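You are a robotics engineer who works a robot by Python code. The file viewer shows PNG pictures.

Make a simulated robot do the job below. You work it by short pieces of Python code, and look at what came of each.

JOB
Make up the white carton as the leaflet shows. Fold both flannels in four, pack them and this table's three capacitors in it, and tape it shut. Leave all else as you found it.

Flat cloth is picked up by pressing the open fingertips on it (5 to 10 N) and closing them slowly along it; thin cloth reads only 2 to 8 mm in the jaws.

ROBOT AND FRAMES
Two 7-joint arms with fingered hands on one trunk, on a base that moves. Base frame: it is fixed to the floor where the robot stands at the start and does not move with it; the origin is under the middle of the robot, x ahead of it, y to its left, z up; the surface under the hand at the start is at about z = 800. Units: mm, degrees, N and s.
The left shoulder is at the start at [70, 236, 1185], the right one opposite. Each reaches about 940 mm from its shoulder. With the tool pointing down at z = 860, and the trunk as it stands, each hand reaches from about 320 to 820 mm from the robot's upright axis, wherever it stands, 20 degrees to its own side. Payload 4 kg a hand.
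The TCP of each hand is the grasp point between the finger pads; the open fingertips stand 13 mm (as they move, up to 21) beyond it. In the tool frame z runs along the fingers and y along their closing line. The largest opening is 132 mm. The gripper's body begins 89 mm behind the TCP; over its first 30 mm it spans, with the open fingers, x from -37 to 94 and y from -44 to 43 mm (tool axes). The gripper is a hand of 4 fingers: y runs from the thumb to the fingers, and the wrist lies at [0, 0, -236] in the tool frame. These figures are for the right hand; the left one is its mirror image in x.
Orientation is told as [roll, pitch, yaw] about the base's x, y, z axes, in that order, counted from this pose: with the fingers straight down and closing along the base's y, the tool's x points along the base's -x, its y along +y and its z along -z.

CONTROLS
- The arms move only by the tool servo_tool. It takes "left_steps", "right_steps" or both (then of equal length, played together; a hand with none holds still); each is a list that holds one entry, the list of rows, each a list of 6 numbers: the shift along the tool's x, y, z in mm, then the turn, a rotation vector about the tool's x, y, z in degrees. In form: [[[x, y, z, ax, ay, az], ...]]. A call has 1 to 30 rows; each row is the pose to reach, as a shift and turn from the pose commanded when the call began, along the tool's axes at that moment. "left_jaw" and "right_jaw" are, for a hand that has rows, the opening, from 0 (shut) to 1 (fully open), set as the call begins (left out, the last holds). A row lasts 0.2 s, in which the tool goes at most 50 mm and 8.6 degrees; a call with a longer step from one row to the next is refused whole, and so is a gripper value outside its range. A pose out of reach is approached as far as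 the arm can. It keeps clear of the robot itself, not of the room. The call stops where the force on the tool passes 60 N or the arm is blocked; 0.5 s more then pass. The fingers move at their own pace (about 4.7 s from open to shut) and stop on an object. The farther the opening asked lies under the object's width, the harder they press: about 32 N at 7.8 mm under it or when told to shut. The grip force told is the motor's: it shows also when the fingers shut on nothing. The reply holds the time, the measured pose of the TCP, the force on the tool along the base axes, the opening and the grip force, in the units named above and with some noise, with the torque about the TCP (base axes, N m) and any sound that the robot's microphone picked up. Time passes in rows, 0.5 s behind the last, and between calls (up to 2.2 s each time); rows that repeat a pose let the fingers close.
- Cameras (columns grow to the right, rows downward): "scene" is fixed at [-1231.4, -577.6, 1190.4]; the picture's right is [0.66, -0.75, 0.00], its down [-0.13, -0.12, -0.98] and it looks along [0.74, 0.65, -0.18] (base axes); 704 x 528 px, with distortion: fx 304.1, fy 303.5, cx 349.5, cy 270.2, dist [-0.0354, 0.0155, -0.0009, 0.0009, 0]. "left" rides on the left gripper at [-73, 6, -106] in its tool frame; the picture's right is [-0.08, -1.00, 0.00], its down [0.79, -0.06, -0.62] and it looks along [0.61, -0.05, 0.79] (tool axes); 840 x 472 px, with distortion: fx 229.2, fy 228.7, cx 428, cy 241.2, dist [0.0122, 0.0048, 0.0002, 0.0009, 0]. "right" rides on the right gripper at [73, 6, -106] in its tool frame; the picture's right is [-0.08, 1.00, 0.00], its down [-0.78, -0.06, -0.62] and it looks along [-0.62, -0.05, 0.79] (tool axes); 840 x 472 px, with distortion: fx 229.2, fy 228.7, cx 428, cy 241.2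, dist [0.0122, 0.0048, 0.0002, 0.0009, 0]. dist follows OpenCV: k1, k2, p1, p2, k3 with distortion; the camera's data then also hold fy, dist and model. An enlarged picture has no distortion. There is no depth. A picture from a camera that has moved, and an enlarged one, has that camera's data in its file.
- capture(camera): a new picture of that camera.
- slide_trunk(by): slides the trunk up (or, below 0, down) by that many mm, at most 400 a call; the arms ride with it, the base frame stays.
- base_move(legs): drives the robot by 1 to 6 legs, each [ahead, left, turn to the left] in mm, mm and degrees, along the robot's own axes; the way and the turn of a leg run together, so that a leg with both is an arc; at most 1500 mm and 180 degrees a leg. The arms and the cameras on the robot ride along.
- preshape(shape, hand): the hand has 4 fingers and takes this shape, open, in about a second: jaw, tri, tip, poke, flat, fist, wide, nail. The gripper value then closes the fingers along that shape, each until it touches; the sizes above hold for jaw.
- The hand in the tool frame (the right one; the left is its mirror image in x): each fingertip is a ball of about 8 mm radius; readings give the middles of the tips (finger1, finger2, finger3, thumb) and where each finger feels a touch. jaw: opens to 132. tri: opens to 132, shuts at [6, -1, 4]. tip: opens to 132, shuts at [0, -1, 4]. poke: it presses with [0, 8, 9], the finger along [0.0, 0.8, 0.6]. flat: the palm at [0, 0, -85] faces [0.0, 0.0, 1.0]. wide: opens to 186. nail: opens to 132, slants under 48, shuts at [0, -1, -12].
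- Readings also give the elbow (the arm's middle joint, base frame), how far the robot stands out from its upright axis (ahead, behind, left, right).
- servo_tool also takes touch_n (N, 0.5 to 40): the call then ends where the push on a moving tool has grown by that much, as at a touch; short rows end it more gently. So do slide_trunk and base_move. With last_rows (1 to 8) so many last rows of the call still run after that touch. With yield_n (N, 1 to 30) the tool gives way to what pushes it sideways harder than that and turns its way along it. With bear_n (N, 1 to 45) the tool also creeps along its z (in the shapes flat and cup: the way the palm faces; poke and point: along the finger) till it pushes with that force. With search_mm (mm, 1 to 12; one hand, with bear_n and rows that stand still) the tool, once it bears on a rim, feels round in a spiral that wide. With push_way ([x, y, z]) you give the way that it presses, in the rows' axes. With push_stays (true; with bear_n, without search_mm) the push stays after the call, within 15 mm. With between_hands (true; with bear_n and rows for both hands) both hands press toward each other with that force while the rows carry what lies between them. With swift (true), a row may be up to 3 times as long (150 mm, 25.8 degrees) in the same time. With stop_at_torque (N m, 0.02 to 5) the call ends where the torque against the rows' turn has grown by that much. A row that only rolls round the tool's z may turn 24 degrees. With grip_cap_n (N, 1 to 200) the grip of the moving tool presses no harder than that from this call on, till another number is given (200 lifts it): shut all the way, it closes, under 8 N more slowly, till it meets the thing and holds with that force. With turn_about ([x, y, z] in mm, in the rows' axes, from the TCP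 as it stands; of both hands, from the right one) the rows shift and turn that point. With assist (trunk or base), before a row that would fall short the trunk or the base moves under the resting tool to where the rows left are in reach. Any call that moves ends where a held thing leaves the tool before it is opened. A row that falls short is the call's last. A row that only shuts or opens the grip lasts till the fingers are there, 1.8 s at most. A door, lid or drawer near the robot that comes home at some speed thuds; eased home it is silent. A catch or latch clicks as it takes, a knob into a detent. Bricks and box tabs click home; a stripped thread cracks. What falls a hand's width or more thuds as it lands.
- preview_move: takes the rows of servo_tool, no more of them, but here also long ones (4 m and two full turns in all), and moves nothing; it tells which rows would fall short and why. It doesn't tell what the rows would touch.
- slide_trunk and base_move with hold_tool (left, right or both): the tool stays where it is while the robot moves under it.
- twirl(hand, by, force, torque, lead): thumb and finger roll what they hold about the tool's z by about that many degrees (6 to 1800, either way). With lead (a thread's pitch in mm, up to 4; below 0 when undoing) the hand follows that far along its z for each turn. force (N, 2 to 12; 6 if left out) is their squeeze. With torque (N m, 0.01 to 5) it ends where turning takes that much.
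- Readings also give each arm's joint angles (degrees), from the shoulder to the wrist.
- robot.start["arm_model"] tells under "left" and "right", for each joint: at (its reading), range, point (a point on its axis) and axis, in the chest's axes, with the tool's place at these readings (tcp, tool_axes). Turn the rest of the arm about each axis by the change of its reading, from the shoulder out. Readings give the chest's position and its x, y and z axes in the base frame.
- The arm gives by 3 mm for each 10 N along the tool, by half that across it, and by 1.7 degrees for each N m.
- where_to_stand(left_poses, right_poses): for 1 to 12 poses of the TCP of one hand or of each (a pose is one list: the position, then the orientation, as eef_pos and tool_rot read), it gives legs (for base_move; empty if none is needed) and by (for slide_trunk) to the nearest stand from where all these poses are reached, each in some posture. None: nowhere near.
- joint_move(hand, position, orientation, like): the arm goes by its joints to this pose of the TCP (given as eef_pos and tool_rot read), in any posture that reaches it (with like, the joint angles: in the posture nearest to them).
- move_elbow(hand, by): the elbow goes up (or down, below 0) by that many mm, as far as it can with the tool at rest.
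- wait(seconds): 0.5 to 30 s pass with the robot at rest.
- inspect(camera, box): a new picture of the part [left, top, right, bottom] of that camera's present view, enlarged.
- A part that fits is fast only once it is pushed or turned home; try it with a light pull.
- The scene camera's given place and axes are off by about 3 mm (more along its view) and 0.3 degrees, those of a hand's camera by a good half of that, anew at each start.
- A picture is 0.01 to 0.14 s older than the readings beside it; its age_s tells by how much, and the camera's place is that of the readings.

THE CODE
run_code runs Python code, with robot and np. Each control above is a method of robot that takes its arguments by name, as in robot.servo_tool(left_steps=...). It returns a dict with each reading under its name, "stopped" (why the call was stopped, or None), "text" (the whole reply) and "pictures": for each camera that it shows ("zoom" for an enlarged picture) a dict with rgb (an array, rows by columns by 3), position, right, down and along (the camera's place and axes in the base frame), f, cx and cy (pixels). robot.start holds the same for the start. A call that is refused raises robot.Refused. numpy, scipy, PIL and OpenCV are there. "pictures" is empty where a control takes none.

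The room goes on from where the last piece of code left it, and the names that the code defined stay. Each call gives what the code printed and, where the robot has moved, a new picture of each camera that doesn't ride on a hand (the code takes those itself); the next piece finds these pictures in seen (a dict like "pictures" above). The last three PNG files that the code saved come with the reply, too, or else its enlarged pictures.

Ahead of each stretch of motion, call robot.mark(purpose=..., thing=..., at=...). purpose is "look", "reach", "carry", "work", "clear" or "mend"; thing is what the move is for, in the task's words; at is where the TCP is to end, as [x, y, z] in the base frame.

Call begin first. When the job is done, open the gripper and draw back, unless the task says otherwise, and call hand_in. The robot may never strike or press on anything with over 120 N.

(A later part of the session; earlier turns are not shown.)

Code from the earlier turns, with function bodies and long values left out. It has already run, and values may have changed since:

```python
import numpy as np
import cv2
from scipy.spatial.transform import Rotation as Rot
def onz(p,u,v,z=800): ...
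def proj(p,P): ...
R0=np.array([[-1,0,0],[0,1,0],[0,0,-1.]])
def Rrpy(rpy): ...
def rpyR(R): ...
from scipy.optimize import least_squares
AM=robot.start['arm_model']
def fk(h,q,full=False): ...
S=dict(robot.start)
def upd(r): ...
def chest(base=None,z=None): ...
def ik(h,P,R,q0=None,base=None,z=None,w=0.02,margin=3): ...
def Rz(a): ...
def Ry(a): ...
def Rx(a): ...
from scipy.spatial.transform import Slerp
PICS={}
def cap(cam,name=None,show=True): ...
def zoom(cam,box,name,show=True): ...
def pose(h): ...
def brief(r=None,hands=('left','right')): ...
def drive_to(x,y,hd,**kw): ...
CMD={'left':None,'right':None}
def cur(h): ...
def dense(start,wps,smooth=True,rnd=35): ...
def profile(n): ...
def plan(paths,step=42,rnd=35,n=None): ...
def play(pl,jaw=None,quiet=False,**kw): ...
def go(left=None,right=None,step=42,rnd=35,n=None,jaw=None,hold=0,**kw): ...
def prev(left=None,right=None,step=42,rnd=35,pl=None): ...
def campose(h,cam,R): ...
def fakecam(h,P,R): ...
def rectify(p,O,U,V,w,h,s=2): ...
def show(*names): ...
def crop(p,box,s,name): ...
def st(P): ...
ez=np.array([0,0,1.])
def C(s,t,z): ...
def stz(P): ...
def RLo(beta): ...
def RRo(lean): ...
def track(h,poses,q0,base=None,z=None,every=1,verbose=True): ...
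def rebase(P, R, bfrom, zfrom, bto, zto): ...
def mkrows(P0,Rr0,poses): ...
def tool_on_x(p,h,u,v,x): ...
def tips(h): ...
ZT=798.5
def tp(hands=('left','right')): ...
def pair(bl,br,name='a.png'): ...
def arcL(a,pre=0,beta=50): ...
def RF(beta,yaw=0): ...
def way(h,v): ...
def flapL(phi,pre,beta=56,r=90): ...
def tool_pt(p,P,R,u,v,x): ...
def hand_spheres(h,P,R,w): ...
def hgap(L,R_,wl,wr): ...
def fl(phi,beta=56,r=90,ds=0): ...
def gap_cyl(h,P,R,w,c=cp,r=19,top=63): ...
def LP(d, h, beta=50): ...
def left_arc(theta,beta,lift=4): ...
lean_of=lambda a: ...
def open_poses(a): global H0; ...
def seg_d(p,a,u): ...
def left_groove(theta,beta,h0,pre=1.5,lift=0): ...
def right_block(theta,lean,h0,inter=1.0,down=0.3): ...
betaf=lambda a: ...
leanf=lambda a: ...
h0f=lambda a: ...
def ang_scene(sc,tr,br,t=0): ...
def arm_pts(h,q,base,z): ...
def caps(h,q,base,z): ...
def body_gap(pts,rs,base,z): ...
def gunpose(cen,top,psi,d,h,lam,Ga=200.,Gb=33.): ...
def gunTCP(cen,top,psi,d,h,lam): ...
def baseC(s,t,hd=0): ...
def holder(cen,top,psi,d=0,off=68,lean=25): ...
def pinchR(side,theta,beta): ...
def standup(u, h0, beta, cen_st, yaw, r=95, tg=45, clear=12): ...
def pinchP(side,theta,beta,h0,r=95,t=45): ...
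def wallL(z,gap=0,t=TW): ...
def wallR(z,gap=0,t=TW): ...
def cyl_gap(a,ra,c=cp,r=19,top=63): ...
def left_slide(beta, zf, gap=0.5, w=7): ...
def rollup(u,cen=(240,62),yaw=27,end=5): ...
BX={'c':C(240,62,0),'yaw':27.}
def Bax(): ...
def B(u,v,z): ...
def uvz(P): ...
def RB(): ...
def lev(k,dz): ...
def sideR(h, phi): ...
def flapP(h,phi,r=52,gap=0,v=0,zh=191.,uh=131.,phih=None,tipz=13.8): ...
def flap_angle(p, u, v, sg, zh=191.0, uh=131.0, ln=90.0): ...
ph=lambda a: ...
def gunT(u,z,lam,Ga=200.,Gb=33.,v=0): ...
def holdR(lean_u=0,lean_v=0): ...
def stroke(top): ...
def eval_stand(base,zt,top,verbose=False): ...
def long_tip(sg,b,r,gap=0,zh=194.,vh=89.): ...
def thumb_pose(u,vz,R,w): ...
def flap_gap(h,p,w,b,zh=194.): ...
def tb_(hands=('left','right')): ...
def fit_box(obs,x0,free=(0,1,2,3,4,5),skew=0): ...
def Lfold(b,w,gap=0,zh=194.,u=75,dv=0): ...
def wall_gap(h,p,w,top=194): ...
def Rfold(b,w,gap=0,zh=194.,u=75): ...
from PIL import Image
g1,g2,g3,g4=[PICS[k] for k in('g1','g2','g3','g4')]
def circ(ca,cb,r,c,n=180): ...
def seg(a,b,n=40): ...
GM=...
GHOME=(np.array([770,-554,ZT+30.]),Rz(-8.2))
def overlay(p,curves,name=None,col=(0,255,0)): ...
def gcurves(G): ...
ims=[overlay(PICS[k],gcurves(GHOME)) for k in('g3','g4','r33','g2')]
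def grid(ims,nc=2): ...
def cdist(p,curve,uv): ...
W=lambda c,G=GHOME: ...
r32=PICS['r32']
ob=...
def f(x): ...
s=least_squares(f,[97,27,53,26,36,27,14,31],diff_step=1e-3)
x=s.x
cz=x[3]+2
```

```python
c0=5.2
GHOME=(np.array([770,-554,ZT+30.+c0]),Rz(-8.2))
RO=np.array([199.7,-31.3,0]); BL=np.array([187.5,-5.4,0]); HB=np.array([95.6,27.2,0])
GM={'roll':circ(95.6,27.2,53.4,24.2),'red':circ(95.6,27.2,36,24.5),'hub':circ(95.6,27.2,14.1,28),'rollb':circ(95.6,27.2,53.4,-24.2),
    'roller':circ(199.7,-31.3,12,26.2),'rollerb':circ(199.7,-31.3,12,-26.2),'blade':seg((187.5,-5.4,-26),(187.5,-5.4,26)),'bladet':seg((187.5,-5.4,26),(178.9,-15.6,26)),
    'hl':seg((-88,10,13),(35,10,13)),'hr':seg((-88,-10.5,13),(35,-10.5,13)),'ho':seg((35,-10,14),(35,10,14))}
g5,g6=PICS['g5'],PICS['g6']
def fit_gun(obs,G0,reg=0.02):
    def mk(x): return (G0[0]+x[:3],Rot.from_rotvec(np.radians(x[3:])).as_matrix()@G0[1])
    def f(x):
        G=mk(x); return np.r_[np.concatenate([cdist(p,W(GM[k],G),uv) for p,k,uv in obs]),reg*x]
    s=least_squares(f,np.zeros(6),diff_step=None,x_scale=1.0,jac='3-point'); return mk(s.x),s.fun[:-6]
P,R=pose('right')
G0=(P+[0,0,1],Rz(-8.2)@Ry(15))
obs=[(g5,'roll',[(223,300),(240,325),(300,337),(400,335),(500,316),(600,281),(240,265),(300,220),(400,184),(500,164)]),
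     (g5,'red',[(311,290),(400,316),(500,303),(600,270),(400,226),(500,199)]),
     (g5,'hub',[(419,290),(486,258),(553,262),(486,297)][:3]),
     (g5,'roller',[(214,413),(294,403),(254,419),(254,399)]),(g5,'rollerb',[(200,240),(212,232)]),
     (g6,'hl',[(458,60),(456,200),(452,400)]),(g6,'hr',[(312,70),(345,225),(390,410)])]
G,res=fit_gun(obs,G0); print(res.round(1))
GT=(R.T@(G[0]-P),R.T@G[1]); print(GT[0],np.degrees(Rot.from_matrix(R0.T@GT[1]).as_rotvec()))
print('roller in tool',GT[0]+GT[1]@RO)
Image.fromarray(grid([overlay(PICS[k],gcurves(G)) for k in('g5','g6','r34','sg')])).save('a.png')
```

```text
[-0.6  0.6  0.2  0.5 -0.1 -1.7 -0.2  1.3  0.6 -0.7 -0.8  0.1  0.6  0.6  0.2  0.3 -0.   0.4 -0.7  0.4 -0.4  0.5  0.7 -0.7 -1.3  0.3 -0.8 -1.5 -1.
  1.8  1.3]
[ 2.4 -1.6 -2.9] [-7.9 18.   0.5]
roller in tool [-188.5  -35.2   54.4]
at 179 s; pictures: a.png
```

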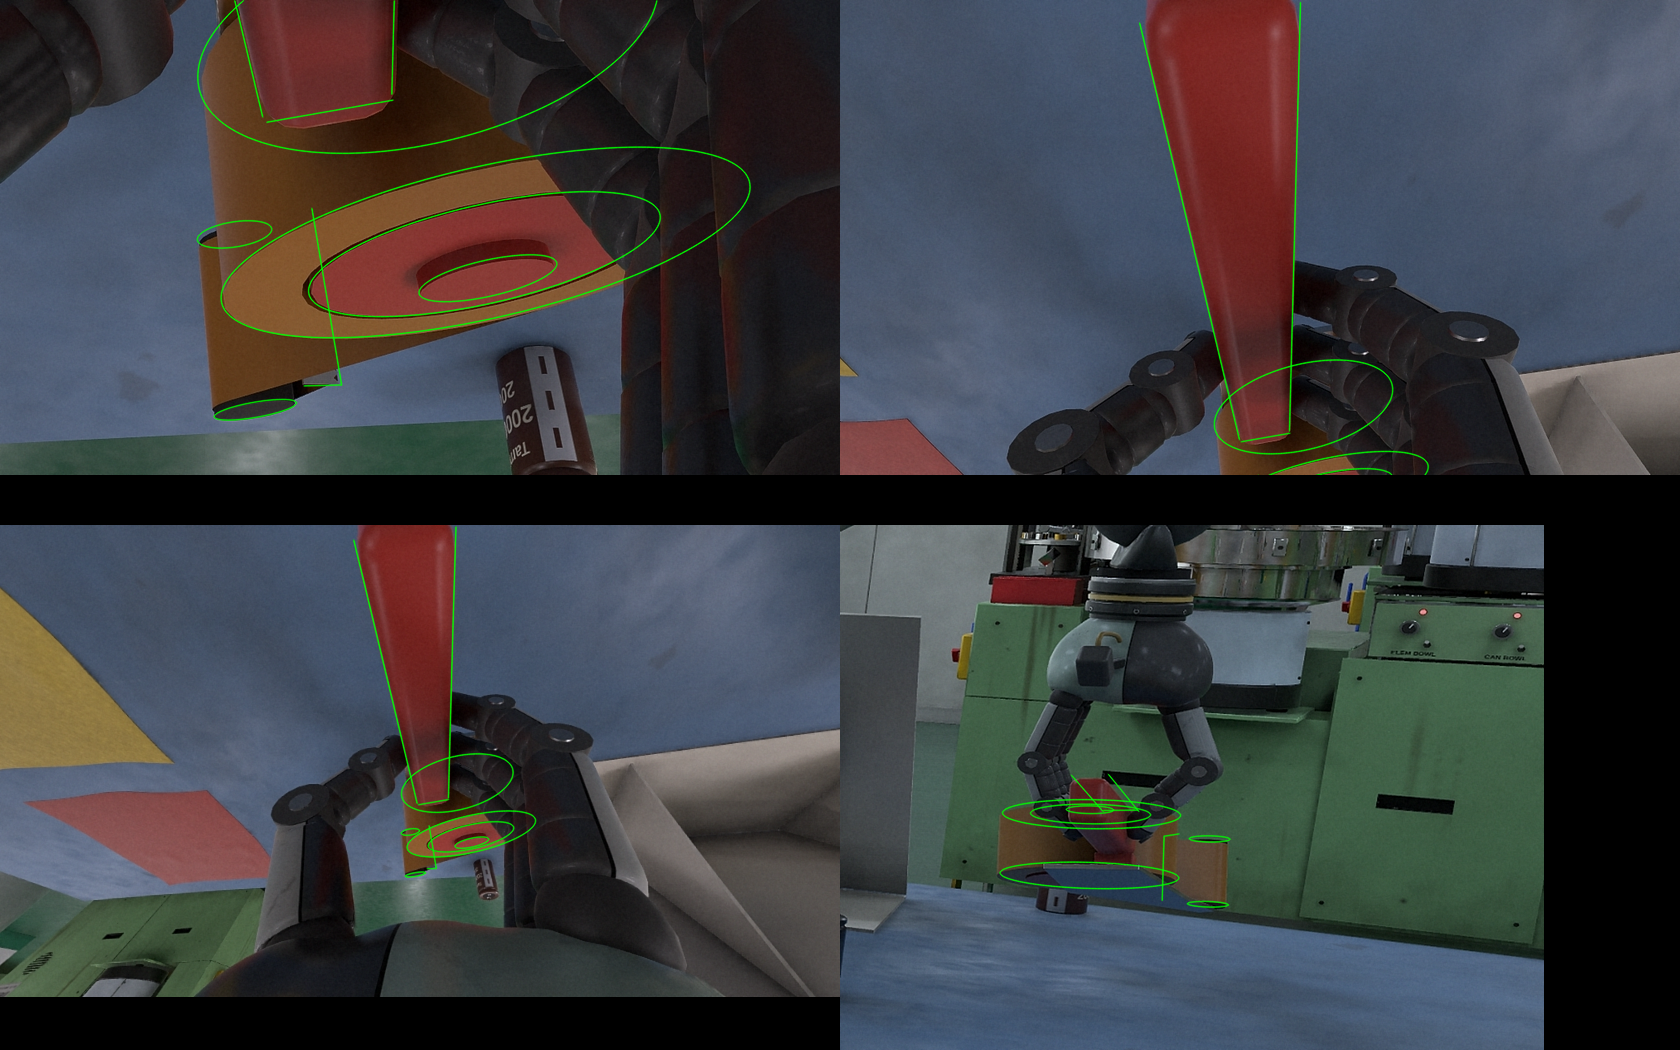

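```python
cap('left','l32',show=False)
zoom('left',[170,50,330,140],'a1',show=False); zoom('left',[480,45,640,135],'a2',show=False); zoom('left',[310,45,470,135],'a3',show=False); zoom('left',[320,300,520,400],'a4',show=False)
Image.fromarray(grid([PICS[k]['rgb'] for k in('a1','a2','a3','a4')])).save('a.png')
zoom('scene',[455,225,535,295],'sb')
```

```text
at 179 s; pictures: a.png, sb.png
```

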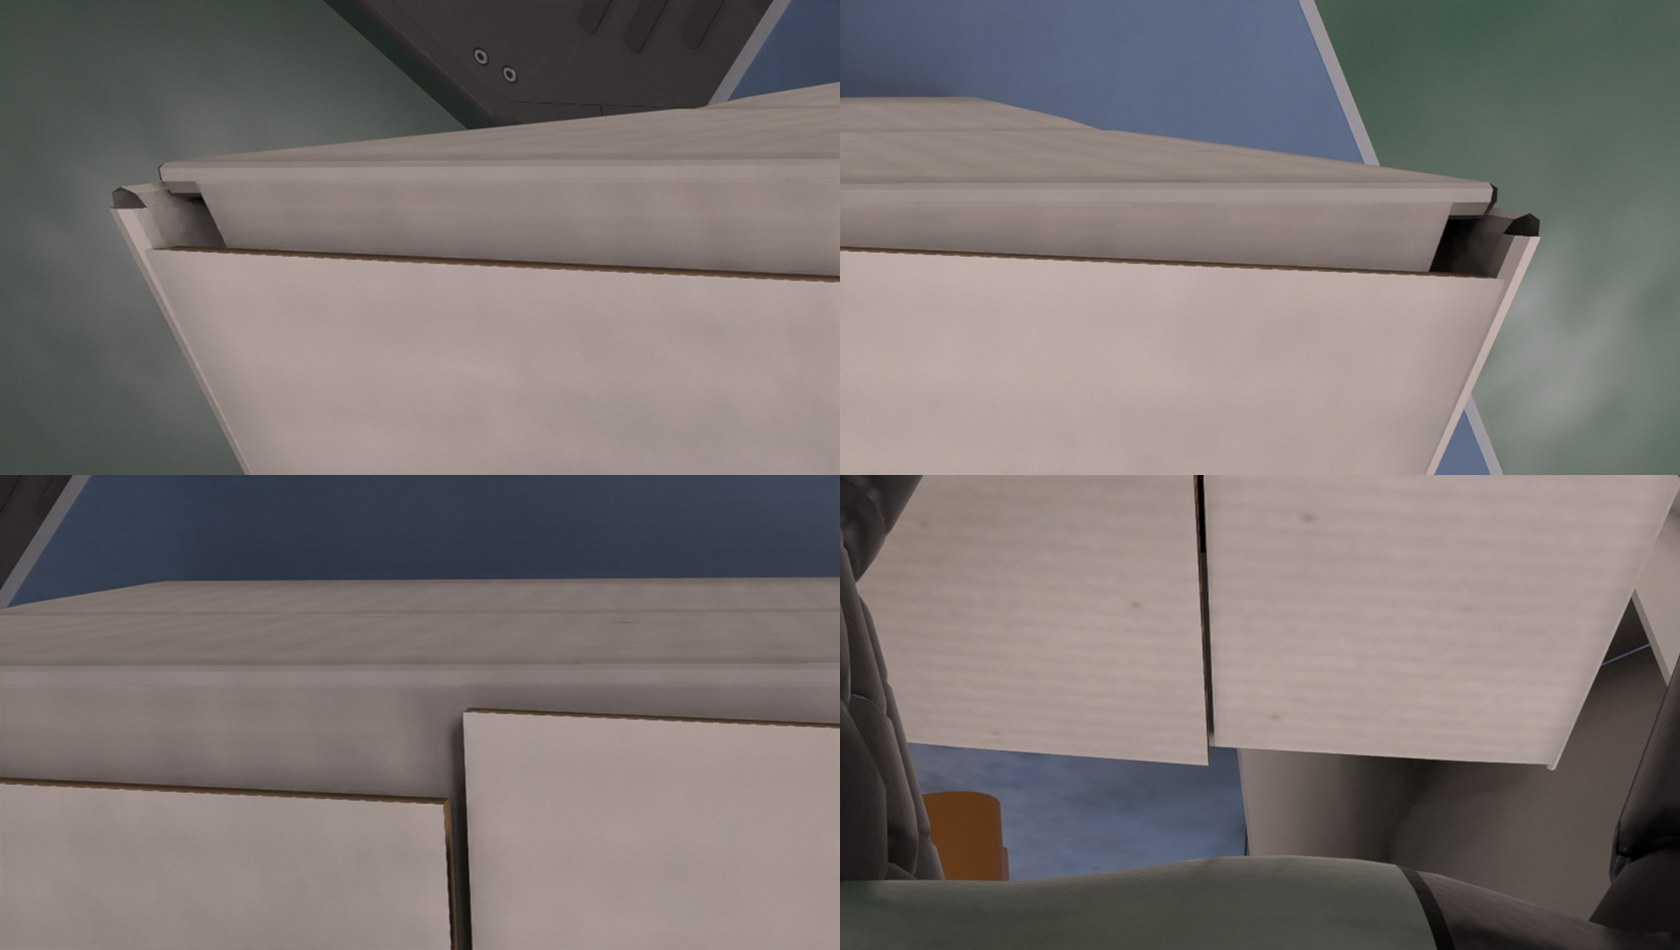

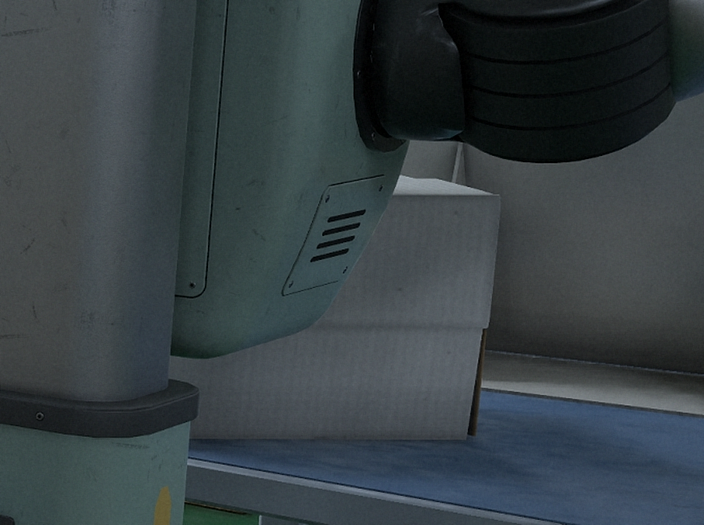

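```python
a1,a2,a3,a4=[PICS[k] for k in('a1','a2','a3','a4')]
tb_(('left',)); print([uvz(pose('left')[0]+pose('left')[1]@np.array(t)).round(1) for t in S['left_touch'] if t is not None])
for zt in (195,197):
    f=lambda p,u,v,dz=0: uvz(onz(p,u,v,ZT+zt+dz)).round(1)
    print(zt,'near hinge L',f(a1,112,208),'far hinge L',f(a2,699,236),'short hinge',f(a1,162,165,-3),f(a2,655,185,-3))
    print('  near flap',f(a1,148,251),f(a3,444,328),f(a4,367,290),f(a4,70,267))
    print('  far flap',f(a3,464,238),f(a2,657,280),f(a4,375,271),f(a4,712,290),'far hinge R',f(a4,714,294))
print('lower flap bottom',uvz(onz(a3,163,106,ZT)),uvz(onz(a2,137,97,ZT)),'lower hinge',uvz(onz(a2,262,130,ZT+92)))
```

```text
left [ 70.4   1.2 208. ] [[93.6, -36.0, 203.8], [70.7, -35.7, 203.6], [47.2, -35.9, 203.6], [70.8, 38.2, 202.6]]
[array([ 95.9, -36.6, 195. ]), array([ 74.8, -36.6, 195.2]), array([ 73.6,  41.4, 194.4])]
195 near hinge L [ 125.  -109.3  195. ] far hinge L [139.5  73.6 195. ] short hinge [ 128.1 -105.8  192. ] [142.5  70.  192. ]
  near flap [ 121.9 -107.9  195. ] [125.7 -19.2 195. ] [-126.3   -8.1  195. ] [-124.9  -87.6  195. ]
  far flap [132.4 -17.4 195. ] [136.3  71.9 195. ] [-115.1   -6.2  195. ] [-112.6   82.6  195. ] far hinge R [-114.8   83.6  195. ]
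197 near hinge L [ 125.3 -107.5  197. ] far hinge L [139.6  72.3 197. ] short hinge [ 128.4 -104.1  194. ] [142.5  68.8 194. ]
  near flap [ 122.3 -106.1  197. ] [126.  -18.9 197. ] [-121.8   -7.9  197. ] [-120.4  -86.1  197. ]
  far flap [132.6 -17.1 197. ] [136.4  70.7 197. ] [-110.8   -6.1  197. ] [-108.3   81.2  197. ] far hinge R [-110.4   82.2  197. ]
lower flap bottom [ 131.8 -106.4    0. ] [146.2  70.5   0. ] lower hinge [143.2  68.6  92. ]
at 179 s; pictures: none, as the robot has not moved
```

```python
BX={'c':B(3.2,-12.8,0),'yaw':BX['yaw']+2.5}; eu,ev=Bax(); print(BX); tb_(('left',))
def gunG(u,z,lam,v=0):
    eu,ev=Bax(); l=np.radians(lam); a=-(np.sin(l)*eu+np.cos(l)*ez); b=-np.cos(l)*eu+np.sin(l)*ez
    Rg=np.stack([a,b,np.cross(a,b)],1); return B(u,v,z)-Rg@RO,Rg
def toolOf(G):
    R=G[1]@GT[1].T; return G[0]-R@GT[0],R
def gunOf(T): return T[0]+T[1]@GT[0],T[1]@GT[1]
def gunT(u,z,lam,v=0): return toolOf(gunG(u,z,lam,v))
def gun_spheres(G):
    pts=[(x,0,0) for x in(-80,-50,-20,15)]+[(95.6+30*np.cos(t),27+30*np.sin(t),0) for t in np.linspace(0,2*np.pi,8,endpoint=False)]+[(165,-15,0),(195,-25,14),(195,-25,-14)]
    return np.array(pts,float)@G[1].T+G[0],np.r_[[19]*4,[33]*8,30,20,20]
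def gap2(A,rA,B_,rB): return (np.linalg.norm(A[:,None]-B_[None],axis=2)-rA[:,None]-rB[None]).min()
def stroke(top,l0=8,l1=30,l2=46,l3=52,l4=22): return [(-144,top-48,l0),(-144,top-5,l0),(-125,top+12,l0),(-60,top+12,l0+2),(40,top+12,(l0+l1)/2),(125,top+12,l1),(144,top-5,l2),(144,top-48,l3),(146,top-48,l4)]
def eval_stand(base,zt,top,H1=None,verbose=False,q0=(80,35,-90,80,0,20,150.),**kw):
    q=np.array(q0,float); es_=[]; bg=1e9; ag=1e9; qs=[]
    H1=H1 or pose('left'); H2=(B(60,72,top+16),holdR(0,25))
    q1,e1,er1=ik('left',*H1,q0=S['left_joint angles'],base=base,z=zt); q2,e2,er2=ik('left',*H2,q0=q1,base=base,z=zt)
    for i,k in enumerate(stroke(top,**kw)):
        P,R=gunT(*k); q,e,er=ik('right',P,R,q0=q,base=base,z=zt); es_.append(round(e+3*er)); qs.append(q)
        a,ra=caps('right',q,base,zt); hs,hr_=hand_spheres('right',P,R,20); gs,gr=gun_spheres(gunG(*k))
        A_=np.vstack([a[3:],hs,gs]); rA=np.r_[ra[3:],hr_,gr]
        g0=body_gap(A_[4:],rA[4:],base,zt)+15; bg=min(bg,g0)
        Hh,qh=(H1,q1) if i<=3 else (H2,q2)
        b,rb=caps('left',qh,base,zt); h2,r2=hand_spheres('left',*Hh,60 if i<=3 else 10)
        g=gap2(A_,rA,np.vstack([b,h2]),np.r_[rb,r2]); ag=min(ag,g)
        if verbose: print(k,q.round().astype(int),round(e,1),round(g),round(g0))
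    qs=np.array(qs); rg=np.array(AM['right']['range']); mg=np.minimum(qs-rg[:,0],rg[:,1]-qs).min()
    return max(es_),round(e1+3*er1),round(e2+3*er2),round(bg),round(ag),round(mg),q1.round().astype(int).tolist(),q2.round().astype(int).tolist()
print(eval_stand(S['robot x, y, heading'],1130,195,verbose=True))
print(eval_stand(baseC(169,-510,0),1280,195,verbose=True))
for t in(-437,-480,-520):
  for z in(1180,1230,1280):
    for hd in (0,10): print(t,z,hd,eval_stand(baseC(168,t,hd),z,195))
```

```text
{'c': array([656.7,  -4. , 798.5]), 'yaw': np.float64(47.54926687932318)}
  left [ 66.5  16.9 208. ] [[91.4, -19.2, 203.8], [68.5, -19.9, 203.6], [45.0, -21.2, 203.6], [65.3, 53.9, 202.6]]
(-144, 147, 8) [ 49  13 -10 123 -81 -49 169] 8.4 107 223
(-144, 190, 8) [ 54  13  -9 121 -81 -47 169] 12.6 119 235
(-125, 207, 8) [ 54  10  -9 122 -81 -50 169] 15.6 101 228
(-60, 207, 10) [ 50   0 -15 130 -81 -64 169] 19.0 40 184
(40, 207, 19.0) [  46  -20  -39  133  -18 -107  105] 0.0 12 91
(125, 207, 30) [  70  -16  -67  128    0 -112  117] 3.1 27 14
(144, 190, 46) [  81  -19  -82  124    0 -112  122] 7.0 -29 -27
(144, 147, 52) [  83  -20  -91  123   -3 -112  129] 7.8 -34 -20
(146, 147, 22) [  72  -11  -75  130    8 -111  126] 0.0 15 -3
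(63, 0, 0, -27, -34, 3, [139, 28, -121, 111, -69, 39, 31], [133, 28, -133, 88, -67, 63, 10])
(-144, 147, 8) [ 74  43 -79 110 -18 -32 169] 0.0 107 280
(-144, 190, 8) [ 68  39 -61 111 -32 -33 169] 0.0 119 278
(-125, 207, 8) [ 64  35 -52 112 -40 -38 169] 0.0 101 267
(-60, 207, 10) [ 58  26 -47 119 -47 -51 169] 0.0 40 228
(40, 207, 19.0) [ 58  11 -57 126 -50 -76 168] 0.0 12 154
(125, 207, 30) [ 62  -6 -72 122 -51 -96 169] 0.0 27 56
(144, 190, 46) [  71  -16  -91  114  -44 -105  169] 0.0 46 9
(144, 147, 52) [  77  -20 -105  109  -33 -104  169] 1.9 51 9
(146, 147, 22) [ 76   1 -93 123 -18 -89 169] 0.0 15 66
(4, 0, 0, 9, 12, 3, [121, 25, -130, 101, -59, 24, 27], [115, 24, -139, 74, -54, 57, 9])
-437 1180 0 (41, 0, 0, -23, -38, 3, [135, 32, -123, 116, -66, 32, 34], [129, 35, -133, 93, -64, 55, 13])
-437 1180 10 (57, 0, 0, -33, -12, 3, [131, 19, -120, 107, -64, 35, 30], [125, 18, -132, 82, -60, 62, 12])
-437 1230 0 (31, 0, 0, -26, -12, 3, [130, 32, -125, 117, -63, 25, 36], [124, 36, -133, 94, -60, 50, 15])
-437 1230 10 (37, 0, 0, -35, 7, 3, [126, 19, -122, 108, -61, 28, 32], [120, 20, -131, 83, -57, 56, 13])
-437 1280 0 (34, 0, 0, -30, 12, 3, [124, 32, -128, 117, -60, 19, 36], [119, 36, -133, 94, -56, 45, 16])
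-437 1280 10 (31, 0, 0, -31, 12, 3, [121, 18, -124, 108, -58, 22, 32], [115, 20, -131, 83, -54, 51, 13])
-480 1180 0 (25, 0, 0, -5, -17, 3, [133, 28, -126, 106, -66, 34, 28], [127, 27, -137, 81, -63, 61, 8])
-480 1180 10 (42, 0, 0, -6, -9, 3, [129, 15, -123, 96, -63, 37, 24], [124, 10, -140, 70, -55, 70, 9])
-480 1230 0 (9, 0, 0, -5, 5, 3, [128, 29, -127, 108, -63, 28, 30], [122, 29, -136, 82, -59, 56, 10])
-480 1230 10 (24, 0, 0, -7, 12, 3, [124, 15, -124, 98, -61, 31, 26], [118, 12, -137, 71, -54, 64, 10])
-480 1280 0 (16, 0, 0, -5, 12, 3, [122, 28, -129, 108, -60, 22, 31], [116, 29, -136, 82, -56, 51, 11])
-480 1280 10 (10, 0, 0, -8, 12, 3, [119, 14, -126, 98, -58, 26, 27], [113, 12, -137, 70, -52, 59, 10])
-520 1180 0 (8, 0, 0, 17, -13, 3, [131, 24, -128, 97, -66, 36, 23], [124, 19, -144, 69, -60, 69, 5])
-520 1180 10 (27, 0, 4, 24, -23, 3, [128, 9, -127, 86, -63, 41, 19], [117, 1, -144, 51, -67, 78, -6])
-520 1230 0 (0, 0, 0, 17, 12, 3, [126, 25, -129, 98, -63, 30, 25], [120, 21, -142, 71, -56, 64, 8])
-520 1230 10 (10, 0, 0, 24, -1, 3, [123, 10, -127, 87, -60, 35, 21], [114, 3, -144, 55, -54, 74, 5])
-520 1280 0 (2, 0, 0, 16, 12, 3, [121, 25, -130, 99, -59, 25, 26], [114, 22, -141, 70, -53, 59, 9])
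-520 1280 10 (0, 0, 0, 24, 12, 3, [118, 10, -128, 88, -57, 30, 22], [110, 4, -144, 56, -48, 69, 9])
at 179 s; pictures: none, as the robot has not moved
```

```python
import itertools,time
def eval2(base,zt,top,q0,mg=12,verbose=False,**kw):
    q=np.array(q0,float); es_=[]; bg=1e9; ag=1e9
    H1=pose('left'); H2=(B(60,72,top+16),holdR(0,25))
    q1,e1,er1=ik('left',*H1,q0=S['left_joint angles'],base=base,z=zt,margin=5); q2,e2,er2=ik('left',*H2,q0=q1,base=base,z=zt,margin=5)
    if e1+3*er1>3 or e2+3*er2>25: return None
    st=stroke(top,**kw)
    for i,k in enumerate(st):
        if not verbose and i in(1,4,6): continue
        P,R=gunT(*k); q,e,er=ik('right',P,R,q0=q,base=base,z=zt,margin=mg); es_.append(round(e+3*er))
        if es_[-1]>25 and not verbose: return None
        a,ra=caps('right',q,base,zt); hs,hr_=hand_spheres('right',P,R,20); gs,gr=gun_spheres(gunG(*k))
        A_=np.vstack([a[3:],hs,gs]); rA=np.r_[ra[3:],hr_,gr]
        g0=body_gap(A_[4:],rA[4:],base,zt)+15; bg=min(bg,g0)
        Hh,qh=(H1,q1) if i<=3 else (H2,q2)
        b,rb=caps('left',qh,base,zt); h2,r2=hand_spheres('left',*Hh,60 if i<=3 else 10)
        g=gap2(A_,rA,np.vstack([b,h2]),np.r_[rb,r2]); ag=min(ag,g)
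        if verbose: print(k,q.round().astype(int),round(e,1),round(g),round(g0))
    return max(es_),round(e2+3*er2),round(bg),round(ag),q1.round().astype(int).tolist()
t0=time.time(); res=[]
for s_,t_,hd,z in itertools.product((130,200,270,340),(-440,-490,-540),(-30,-15,0),(1180,1260)):
    r_=eval2(baseC(s_,t_,hd),z,195,(80,35,-90,80,0,-20,140.))
    if r_: res.append(((s_,t_,hd,z),r_))
    if time.time()-t0>100: print('cut',s_,t_); break
for x in res: print(x)
```

```text
((200, -540, 0, 1180), (17, 0, 16, 4, [129, 18, -128, 90, -65, 38, 23]))
((200, -540, 0, 1260), (14, 0, 20, 15, [121, 19, -129, 92, -60, 30, 26]))
((270, -440, -30, 1260), (7, 0, -35, 15, [138, 59, -135, 137, -71, 15, 56]))
((270, -490, -30, 1260), (0, 0, -35, 15, [136, 58, -137, 127, -71, 16, 47]))
((270, -490, -15, 1180), (20, 0, -35, 5, [135, 35, -125, 113, -69, 31, 42]))
((270, -540, -30, 1260), (10, 0, -35, 15, [134, 55, -138, 116, -70, 18, 39]))
((270, -540, -15, 1180), (2, 0, -12, 15, [132, 31, -128, 102, -69, 33, 34]))
((270, -540, 0, 1180), (25, 0, 18, 15, [127, 10, -125, 85, -64, 40, 29]))
((270, -540, 0, 1260), (19, 0, 19, 15, [119, 10, -126, 87, -60, 31, 31]))
((340, -540, -30, 1180), (9, 0, -16, 15, [137, 44, -131, 110, -73, 30, 44]))
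((340, -540, -30, 1260), (0, 0, -16, 15, [128, 45, -133, 111, -66, 21, 46]))
((340, -540, -15, 1260), (19, 0, 4, 15, [121, 23, -126, 97, -62, 27, 42]))
at 179 s; pictures: none, as the robot has not moved
```

```python
t0=time.time(); res=[]
for s_,t_,hd,z in itertools.product((-60,10,80,150),(-430,-480,-530),(15,30,45),(1180,1280)):
    r_=eval2(baseC(s_,t_,hd),z,195,(60,35,-60,90,0,-20,-150.),mg=8)
    if r_: res.append(((s_,t_,hd,z),r_))
for x in res: print(x)
print('---')
res=[]
for s_,t_,hd,z in itertools.product((180,220,260),(-530,-560,-590),(-12,-6,0),(1200,1260)):
    r_=eval2(baseC(s_,t_,hd),z,195,(80,35,-90,80,0,-20,140.),mg=8,l1=28,l2=44,l3=48)
    if r_ and r_[0]<12 and r_[2]>5: print((s_,t_,hd,z),r_)
print(time.time()-t0)
```

```text
---
(180, -530, -6, 1200) (10, 0, 15, 15, [131, 31, -130, 101, -66, 32, 25])
(180, -530, 0, 1200) (6, 0, 18, 13, [128, 22, -128, 95, -64, 35, 23])
(180, -530, 0, 1260) (0, 0, 18, 15, [122, 22, -129, 96, -60, 28, 25])
(180, -560, -6, 1200) (0, 0, 40, 2, [129, 27, -132, 93, -66, 35, 21])
(180, -560, 0, 1200) (0, 5, 47, -25, [126, 18, -131, 87, -64, 38, 20])
(180, -560, 0, 1260) (0, 0, 47, 1, [120, 19, -131, 88, -60, 32, 22])
(180, -590, -6, 1200) (0, 11, 67, -25, [127, 24, -135, 85, -65, 38, 17])
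(180, -590, -6, 1260) (6, 3, 68, -19, [121, 25, -134, 86, -61, 32, 20])
(180, -590, 0, 1200) (0, 21, 76, -38, [125, 14, -134, 78, -62, 42, 16])
(180, -590, 0, 1260) (0, 14, 76, -28, [119, 15, -134, 79, -59, 35, 18])
(220, -530, 0, 1260) (0, 0, 14, 15, [121, 18, -127, 94, -60, 29, 29])
(220, -560, -12, 1200) (0, 0, 20, 15, [130, 32, -132, 98, -67, 32, 27])
(220, -560, -6, 1200) (0, 0, 30, 15, [127, 23, -130, 91, -65, 35, 25])
(220, -560, -6, 1260) (0, 0, 30, 15, [121, 23, -130, 93, -61, 29, 27])
(220, -560, 0, 1200) (0, 1, 44, -11, [125, 14, -129, 85, -63, 39, 23])
(220, -560, 0, 1260) (0, 0, 44, 15, [119, 14, -129, 86, -60, 32, 25])
(220, -590, -12, 1200) (0, 0, 49, 2, [129, 29, -134, 90, -66, 35, 23])
(220, -590, -12, 1260) (6, 0, 51, 15, [122, 30, -134, 91, -62, 29, 25])
(220, -590, -6, 1200) (0, 7, 60, -18, [126, 19, -132, 83, -64, 38, 21])
(220, -590, -6, 1260) (0, 0, 60, -1, [120, 20, -132, 85, -61, 32, 23])
(220, -590, 0, 1200) (0, 17, 74, -26, [124, 9, -133, 76, -62, 43, 19])
(220, -590, 0, 1260) (0, 10, 74, -19, [118, 10, -132, 77, -59, 36, 21])
(260, -530, 0, 1260) (0, 0, 14, 15, [119, 12, -125, 91, -60, 30, 32])
(260, -560, -12, 1200) (0, 0, 22, 15, [128, 27, -129, 95, -66, 33, 30])
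(260, -560, -12, 1260) (0, 0, 22, 15, [122, 27, -130, 96, -62, 27, 32])
(260, -560, -6, 1200) (0, 0, 34, 15, [126, 18, -128, 89, -65, 36, 28])
(260, -560, -6, 1260) (0, 0, 34, 15, [120, 18, -129, 90, -61, 30, 30])
(260, -560, 0, 1200) (3, 0, 44, 9, [124, 9, -127, 82, -63, 40, 26])
(260, -560, 0, 1260) (0, 0, 44, 15, [118, 9, -128, 83, -60, 33, 28])
(260, -590, -12, 1200) (0, 0, 51, 15, [127, 24, -132, 87, -66, 36, 26])
(260, -590, -12, 1260) (0, 0, 51, 15, [121, 25, -132, 89, -62, 30, 28])
(260, -590, -6, 1200) (0, 4, 64, -7, [125, 14, -131, 80, -64, 40, 24])
(260, -590, -6, 1260) (0, 0, 64, 15, [119, 15, -131, 82, -60, 33, 26])
(260, -590, 0, 1200) (0, 14, 74, -14, [123, 5, -132, 73, -62, 44, 22])
(260, -590, 0, 1260) (0, 8, 74, -9, [117, 5, -131, 74, -59, 38, 24])
18.424665451049805
at 179 s; pictures: none, as the robot has not moved
```

```python
print(eval2(baseC(240,-565,-7),1240,195,(80,35,-90,80,0,-20,140.),mg=8,l1=28,l2=44,l3=48,verbose=True))
robot.mark(purpose='carry',thing='tape gun',at=[float(x) for x in gunT(-165,147,8)[0]])
r=upd(robot.slide_trunk(by=110,hold_tool='left')); CMD['left']=CMD['right']=None; brief(r)
if not r['stopped']:
    r=drive_to(*baseC(240,-565,-7),hold_tool='left'); CMD['left']=CMD['right']=None; brief(r)
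cap('left','l33'); cap('right','r35')
```

```text
(-144, 147, 8) [ 75  35 -69  94 -27 -17 164] 0.0 107 305
(-144, 190, 8) [ 75  32 -60  93 -36 -18 164] 0.0 119 303
(-125, 207, 8) [ 72  30 -53  96 -42 -23 164] 0.0 101 296
(-60, 207, 10) [ 65  24 -45 106 -49 -36 164] 0.0 40 265
(40, 207, 18.0) [ 58  10 -44 119 -58 -60 164] 0.0 12 206
(125, 207, 28) [ 58  -3 -56 123 -59 -81 163] 0.0 26 110
(144, 190, 44) [ 76  -5 -84 122 -41 -91 164] 0.0 37 45
(144, 147, 48) [  89   -9 -104  120  -21  -92  164] 0.0 45 34
(146, 147, 22) [ 69   9 -77 124 -29 -75 164] 0.0 15 114
(0, 0, 34, 12, [123, 22, -130, 91, -62, 31, 28])
t 181.2 stopped=None base=[145.7, -43.0, -4.5] chestz=1239.0
 L P[626.7, 58.0, 1006.3] rpy[2.0, 0.0, 127.7] F[-2.6, 2.1, 15.8] M[0.33, -0.29, 0.04] w57.2 g0.8 q[128, 29, -125, 115, -62, 25, 34]
 R P[740.3, -545.7, 1041.7] rpy[-0.1, 0.3, -8.2] F[0.1, 0.4, -4.2] M[-0.1, 0.36, -0.01] w18.0 g32.1 q[119, 35, -138, 55, -80, 36, 17]
  >> left_touch: [[-26.2, 36.5, 14.5], [-3.4, 36.5, 14.2], -, [-3.7, -40.7, 12.6]] | right_touch: [[22.1, 9.6, 4.0], [-0.2, 9.3, 4.2], [-23.4, 10.4, 5.7], [-0.2, -13.4, 2.3]]
t 184.9 stopped=None base=[21.5, 42.4, -14.2] chestz=1239.8
 L P[626.2, 56.6, 1006.7] rpy[2.1, -0.1, 127.7] F[-2.6, 1.5, 15.1] M[0.25, -0.19, 0.09] w57.6 g1.0 q[123, 23, -129, 91, -63, 32, 27]
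 R P[527.1, -555.6, 1041.5] rpy[0.0, 0.2, -18.0] F[0.0, 0.2, -4.2] M[-0.01, 0.34, 0.0] w17.6 g31.7 q[119, 35, -137, 55, -80, 36, 17]
  >> left_touch: [[-25.1, 37.8, 14.1], [-1.5, 38.2, 14.1], -, [-1.9, -41.3, 13.1]] | right_touch: [[23.1, 8.4, 4.5], [0.2, 9.5, 4.1], [-22.8, 9.4, 4.9], [0.0, -12.6, 4.1]]
at 185 s; pictures: scene, l33.png, r35.png
```

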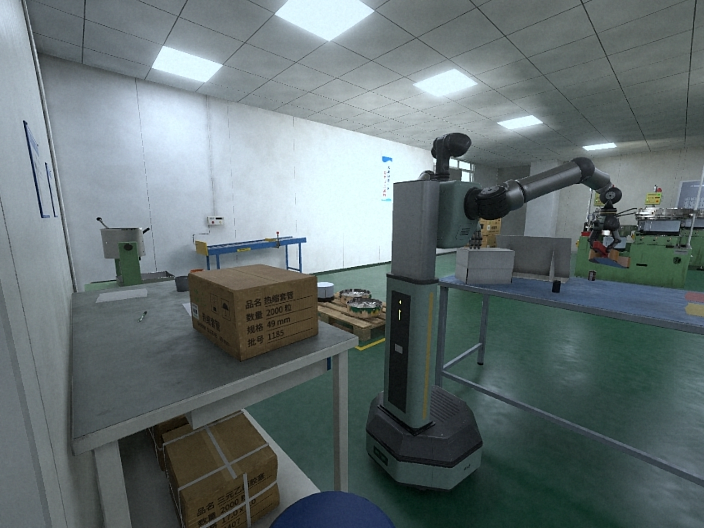

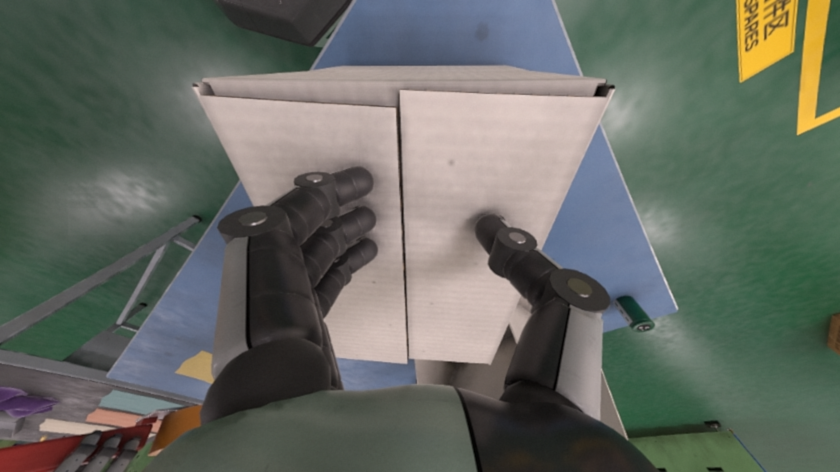

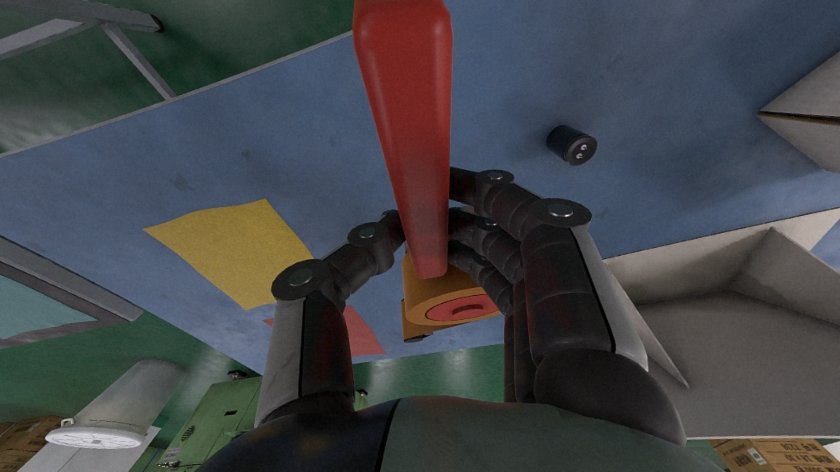

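```python
def stand_gap(pts,rs):
    # leaflet stand, as a block that is low in front and high behind
    out=1e9
    for lo,hi in(((882,-412,798),(1085,12,830)),((895,-412,830),(1085,12,960)),((915,-412,960),(1000,12,1065))):
        lo=np.array(lo);hi=np.array(hi); out=min(out,(np.linalg.norm(np.maximum(np.maximum(lo-pts,pts-hi),0),axis=1)-rs).min())
    return out
def box_gap(pts,rs,top=195):
    U=np.array([uvz(x) for x in pts]); return (np.linalg.norm(np.maximum(np.abs(U-[0,0,top/2])-[134,93,top/2],0),axis=1)-rs).min()
def chk_gun(poses,q0=None,every=2,top=195,L=None):
    q=np.array(S['right_joint angles'] if q0 is None else q0,float); b0=S['robot x, y, heading']; z0=S['chest position'][2]
    L=L or pose('left'); ql=ik('left',*L)[0]; lb,lr=caps('left',ql,b0,z0); h2,r2=hand_spheres('left',*L,S['left_width'])
    for i,T in enumerate(poses):
        q,e,er=ik('right',*T,q0=q)
        if i%every and i!=len(poses)-1: continue
        a,ra=caps('right',q,b0,z0); hs,hr_=hand_spheres('right',*T,20); gs,gr=gun_spheres(gunOf(T)); A_=np.vstack([a[3:],hs,gs]); rA=np.r_[ra[3:],hr_,gr]
        G=gunOf(T)
        print(i,T[0].round(),q.round().astype(int),round(e+3*er),'roller',uvz(G[0]+G[1]@RO).round(),'stand',round(stand_gap(A_,rA)),'box',round(box_gap(A_,rA,top)),'cap',round(cyl_gap(A_,rA)),'left',round(gap2(A_,rA,np.vstack([lb,h2]),np.r_[lr,r2])),'body',round(body_gap(A_[4:],rA[4:],b0,z0)+15),'low',round((A_[:,2]-rA).min()-ZT))
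T0=gunT(-175,152,8); P,R=pose('right'); print(T0[0],np.degrees(Rot.from_matrix(T0[1]@R.T).as_rotvec()))
Rm=Slerp([0,1],Rot.from_matrix([R,T0[1]]))(0.6).as_matrix()
pl=plan({'right':[(np.array([650,-380,1130.]),Rm),T0]},step=40); print(len(pl['right']))
chk_gun(pl['right']); prev(pl=pl)
```

```text
[ 774.9 -140.6 1149.7] [  87.1    2.  -103.3]
22
0 [ 531. -551. 1044.] [ 118   33 -138   51  -81   39   17] 0 roller [-515. -385.  188.] stand 252 box 332 cap 155 left 461 body 340 low 156
2 [ 548. -525. 1057.] [ 116   27 -144   42  -81   55   21] 1 roller [-509. -378.  187.] stand 233 box 317 cap 162 left 449 body 335 low 155
4 [ 569. -496. 1071.] [ 115   26 -144   37  -81   64   30] 7 roller [-495. -368.  183.] stand 214 box 301 cap 172 left 445 body 334 low 153
6 [ 589. -467. 1086.] [ 115   26 -144   39  -73   72   48] 5 roller [-476. -356.  178.] stand 198 box 285 cap 175 left 417 body 336 low 150
8 [ 609. -438. 1101.] [ 112   26 -137   34  -75   75   58] 0 roller [-450. -338.  173.] stand 183 box 270 cap 167 left 388 body 337 low 147
10 [ 630. -409. 1115.] [ 108   32 -112   36  -81   60   68] 0 roller [-420. -316.  168.] stand 166 box 253 cap 141 left 361 body 344 low 145
12 [ 651. -377. 1129.] [100  42 -87  51 -74  42  91] 0 roller [-385. -285.  165.] stand 150 box 229 cap 116 left 331 body 356 low 144
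14 [ 681. -321. 1135.] [ 89  45 -71  67 -62  30 115] 0 roller [-334. -226.  156.] stand 129 box 175 cap 104 left 282 body 355 low 138
16 [ 712. -262. 1140.] [ 80  44 -63  78 -51  17 134] 0 roller [-281. -157.  151.] stand 108 box 117 cap 122 left 237 body 344 low 134
18 [ 742. -203. 1145.] [ 74  39 -59  85 -42   2 147] 0 roller [-228.  -83.  149.] stand 87 box 70 cap 180 left 195 body 326 low 133
20 [ 769. -151. 1149.] [ 71  33 -59  87 -35 -12 155] 0 roller [-184.  -14.  151.] stand 69 box 30 cap 250 left 144 body 307 low 137
21 [ 775. -141. 1150.] [ 71  31 -59  87 -33 -15 157] 0 roller [-175.    0.  152.] stand 65 box 22 cap 265 left 135 body 303 low 138
right hand would fall short: row 5, 6, 7, 8 (row 5: joint 3, 5 at its end (1 is at the shoulder); short by 19.0 mm and 7.0 degrees; another posture of the arm reaches the last pose; with assist the robot looks for a place from which the rows are in reach)
right fingertips at the last pose, as now bent (base frame): [[790.0, -142.0, 1172.0], [786.0, -149.0, 1150.0], [783.0, -155.0, 1128.0], [767.0, -123.0, 1146.0]]
at 185 s; pictures: scene
```

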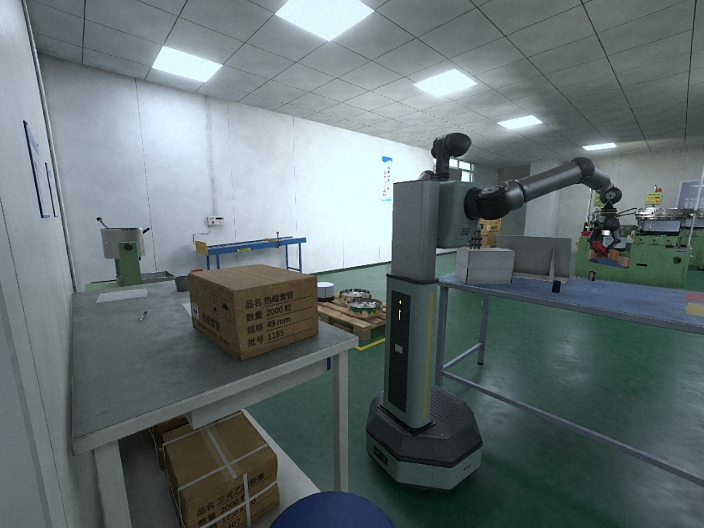

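```python
def fkw(h,q):
    c,A=chest(); p,r=fk(h,q); return c+A@p,A@r
def jpath(h,qs,T_end=None,n=8):
    qs=[np.array(S[h+'_joint angles'],float)]+[np.array(q,float) for q in qs]; out=[]
    for a,b in zip(qs[:-1],qs[1:]):
        for u in np.linspace(0,1,n+1)[1:]: out.append(fkw(h,a+(b-a)*u))
    if T_end is not None: out[-1]=T_end
    return out
qe=ik('right',*T0,q0=[71,31,-59,87,-33,-15,157])[0]
pl=plan({'right':jpath('right',[qe],T0)},step=40); print(len(pl['right']))
chk_gun(pl['right']); prev(pl=pl)
```

```text
24
0 [ 535. -546. 1036.] [ 118   34 -136   55  -79   36   19] 0 roller [-515. -377.  184.] stand 244 box 326 cap 147 left 464 body 340 low 151
2 [ 573. -496. 1008.] [ 114   35 -128   59  -74   30   35] 0 roller [-508. -332.  163.] stand 189 box 284 cap 116 left 442 body 337 low 131
4 [ 615. -433.  984.] [ 109   34 -120   63  -68   25   51] 0 roller [-493. -282.  142.] stand 133 box 227 cap 96 left 380 body 335 low 110
6 [ 653. -366.  971.] [ 103   34 -112   67  -62   20   68] 0 roller [-467. -236.  125.] stand 93 box 152 cap 92 left 301 body 331 low 93
8 [ 684. -305.  973.] [  99   33 -105   70  -56   15   83] 0 roller [-435. -198.  111.] stand 69 box 75 cap 108 left 233 body 328 low 81
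10 [ 707. -255.  985.] [ 95  33 -98  73 -52  10  97] 0 roller [-399. -167.  100.] stand 56 box 20 cap 132 left 184 body 325 low 73
12 [ 725. -214. 1004.] [ 91  33 -92  76 -47   6 109] 0 roller [-360. -138.   93.] stand 49 box 25 cap 141 left 154 body 321 low 69
14 [ 740. -183. 1029.] [ 88  33 -87  79 -43   2 120] 0 roller [-320. -111.   91.] stand 48 box 36 cap 147 left 124 body 319 low 70
16 [ 752. -161. 1057.] [ 85  33 -82  81 -39  -1 131] 0 roller [-281.  -84.   95.] stand 52 box 49 cap 163 left 115 body 316 low 76
18 [ 761. -146. 1086.] [ 82  33 -77  83 -36  -5 142] 0 roller [-243.  -56.  105.] stand 59 box 50 cap 191 left 123 body 314 low 88
20 [ 768. -142. 1117.] [ 79  33 -72  85 -32  -8 151] 0 roller [-208.  -30.  124.] stand 63 box 44 cap 223 left 136 body 312 low 108
22 [ 774. -141. 1144.] [ 76  33 -68  87 -29 -12 160] 0 roller [-180.   -5.  147.] stand 65 box 27 cap 258 left 135 body 310 low 132
23 [ 775. -141. 1150.] [ 76  33 -68  88 -29 -12 162] 0 roller [-175.    0.  152.] stand 65 box 22 cap 265 left 135 body 309 low 138
every row is in reach
right fingertips at the last pose, as now bent (base frame): [[790.0, -142.0, 1172.0], [786.0, -149.0, 1150.0], [783.0, -155.0, 1128.0], [767.0, -123.0, 1146.0]]
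at 185 s; pictures: scene
```

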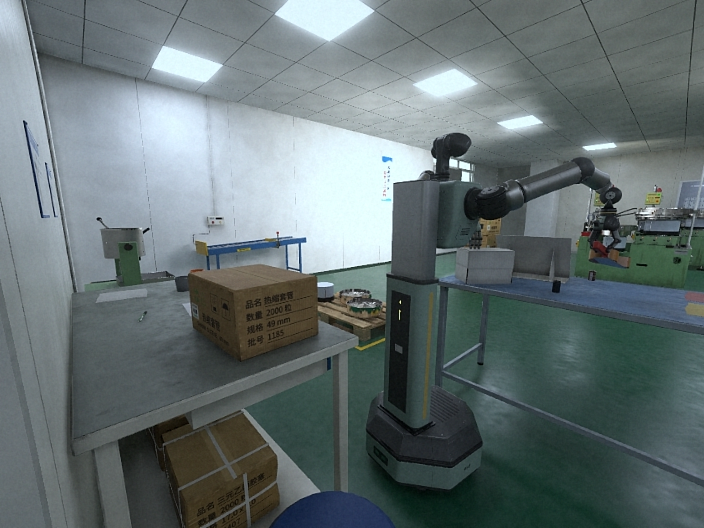

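```python
jp=jpath('right',[qe],T0); z0=pose('right')[0][2]
wps=[(np.array([p[0]-12*np.sin(np.pi*(i+1)/8),p[1]-25*np.sin(np.pi*(i+1)/8),z0+(T0[0][2]+0-z0)*((i+1)/8)**1.2]),r) for i,(p,r) in enumerate(jp)]
pl=plan({'right':wps},step=38); print(len(pl['right']))
chk_gun(pl['right'],every=3); rr=prev(pl=pl)
if 'every row is in reach' in rr['text']:
    r=play(pl); print(S['right_touch'])
    cap('right','r36'); zoom('right',[380,250,530,365],'g7'); zoom('scene',[470,190,570,295],'sb')
```

```text
24
0 [ 536. -545. 1043.] [ 118   34 -136   54  -80   36   19] 0 roller [-515. -377.  192.] stand 245 box 327 cap 153 left 463 body 339 low 159
3 [ 598. -463. 1059.] [ 117   33 -124   59  -76   32   42] 0 roller [-504. -309.  217.] stand 171 box 264 cap 165 left 413 body 331 low 185
6 [ 652. -370. 1076.] [ 113   34 -110   66  -70   26   69] 0 roller [-469. -247.  226.] stand 116 box 182 cap 182 left 303 body 326 low 195
9 [ 690. -292. 1092.] [107  35 -99  72 -62  19  93] 0 roller [-419. -199.  214.] stand 90 box 128 cap 191 left 219 body 323 low 186
12 [ 718. -229. 1106.] [101  35 -90  77 -54  11 114] 0 roller [-363. -155.  191.] stand 78 box 112 cap 177 left 160 body 322 low 167
15 [ 740. -184. 1120.] [ 94  35 -83  81 -46   4 131] 0 roller [-303. -110.  167.] stand 71 box 98 cap 175 left 135 body 320 low 147
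18 [ 757. -155. 1133.] [ 87  34 -77  84 -38  -3 146] 0 roller [-244.  -64.  151.] stand 67 box 70 cap 199 left 142 body 317 low 133
21 [ 770. -144. 1145.] [ 80  34 -72  87 -30  -9 159] 0 roller [-193.  -18.  148.] stand 66 box 37 cap 244 left 138 body 313 low 133
23 [ 775. -141. 1150.] [ 77  34 -70  88 -27 -12 163] 0 roller [-175.    0.  152.] stand 65 box 22 cap 265 left 135 body 310 low 138
every row is in reach
right fingertips at the last pose, as now bent (base frame): [[790.0, -142.0, 1172.0], [786.0, -149.0, 1150.0], [783.0, -155.0, 1128.0], [767.0, -123.0, 1146.0]]
t 190.1 stopped=None base=[21.6, 42.3, -14.2] chestz=1239.7
 R P[774.4, -139.3, 1149.4] rpy[27.8, 71.1, -121.1] F[0.1, 0.0, -3.6] M[0.05, 0.2, 0.0] w17.6 g31.7 q[74, 33, -64, 89, -30, -14, 160]
  >> left_touch: [[-24.7, 37.5, 13.6], [-2.9, 37.8, 13.6], -, [-2.5, -41.2, 12.6]] | right_touch: [[23.3, 8.8, 4.9], [-0.3, 7.4, 4.1], [-22.7, 8.4, 4.0], [0.5, -14.0, 4.1]] | right joints allow a turn about the tool's z of: [70.0, -360.0]
[[23.3, 8.8, 4.9], [-0.3, 7.4, 4.1], [-22.7, 8.4, 4.0], [0.5, -14.0, 4.1]]
at 190 s; pictures: scene, r36.png, g7.png, sb.png
```

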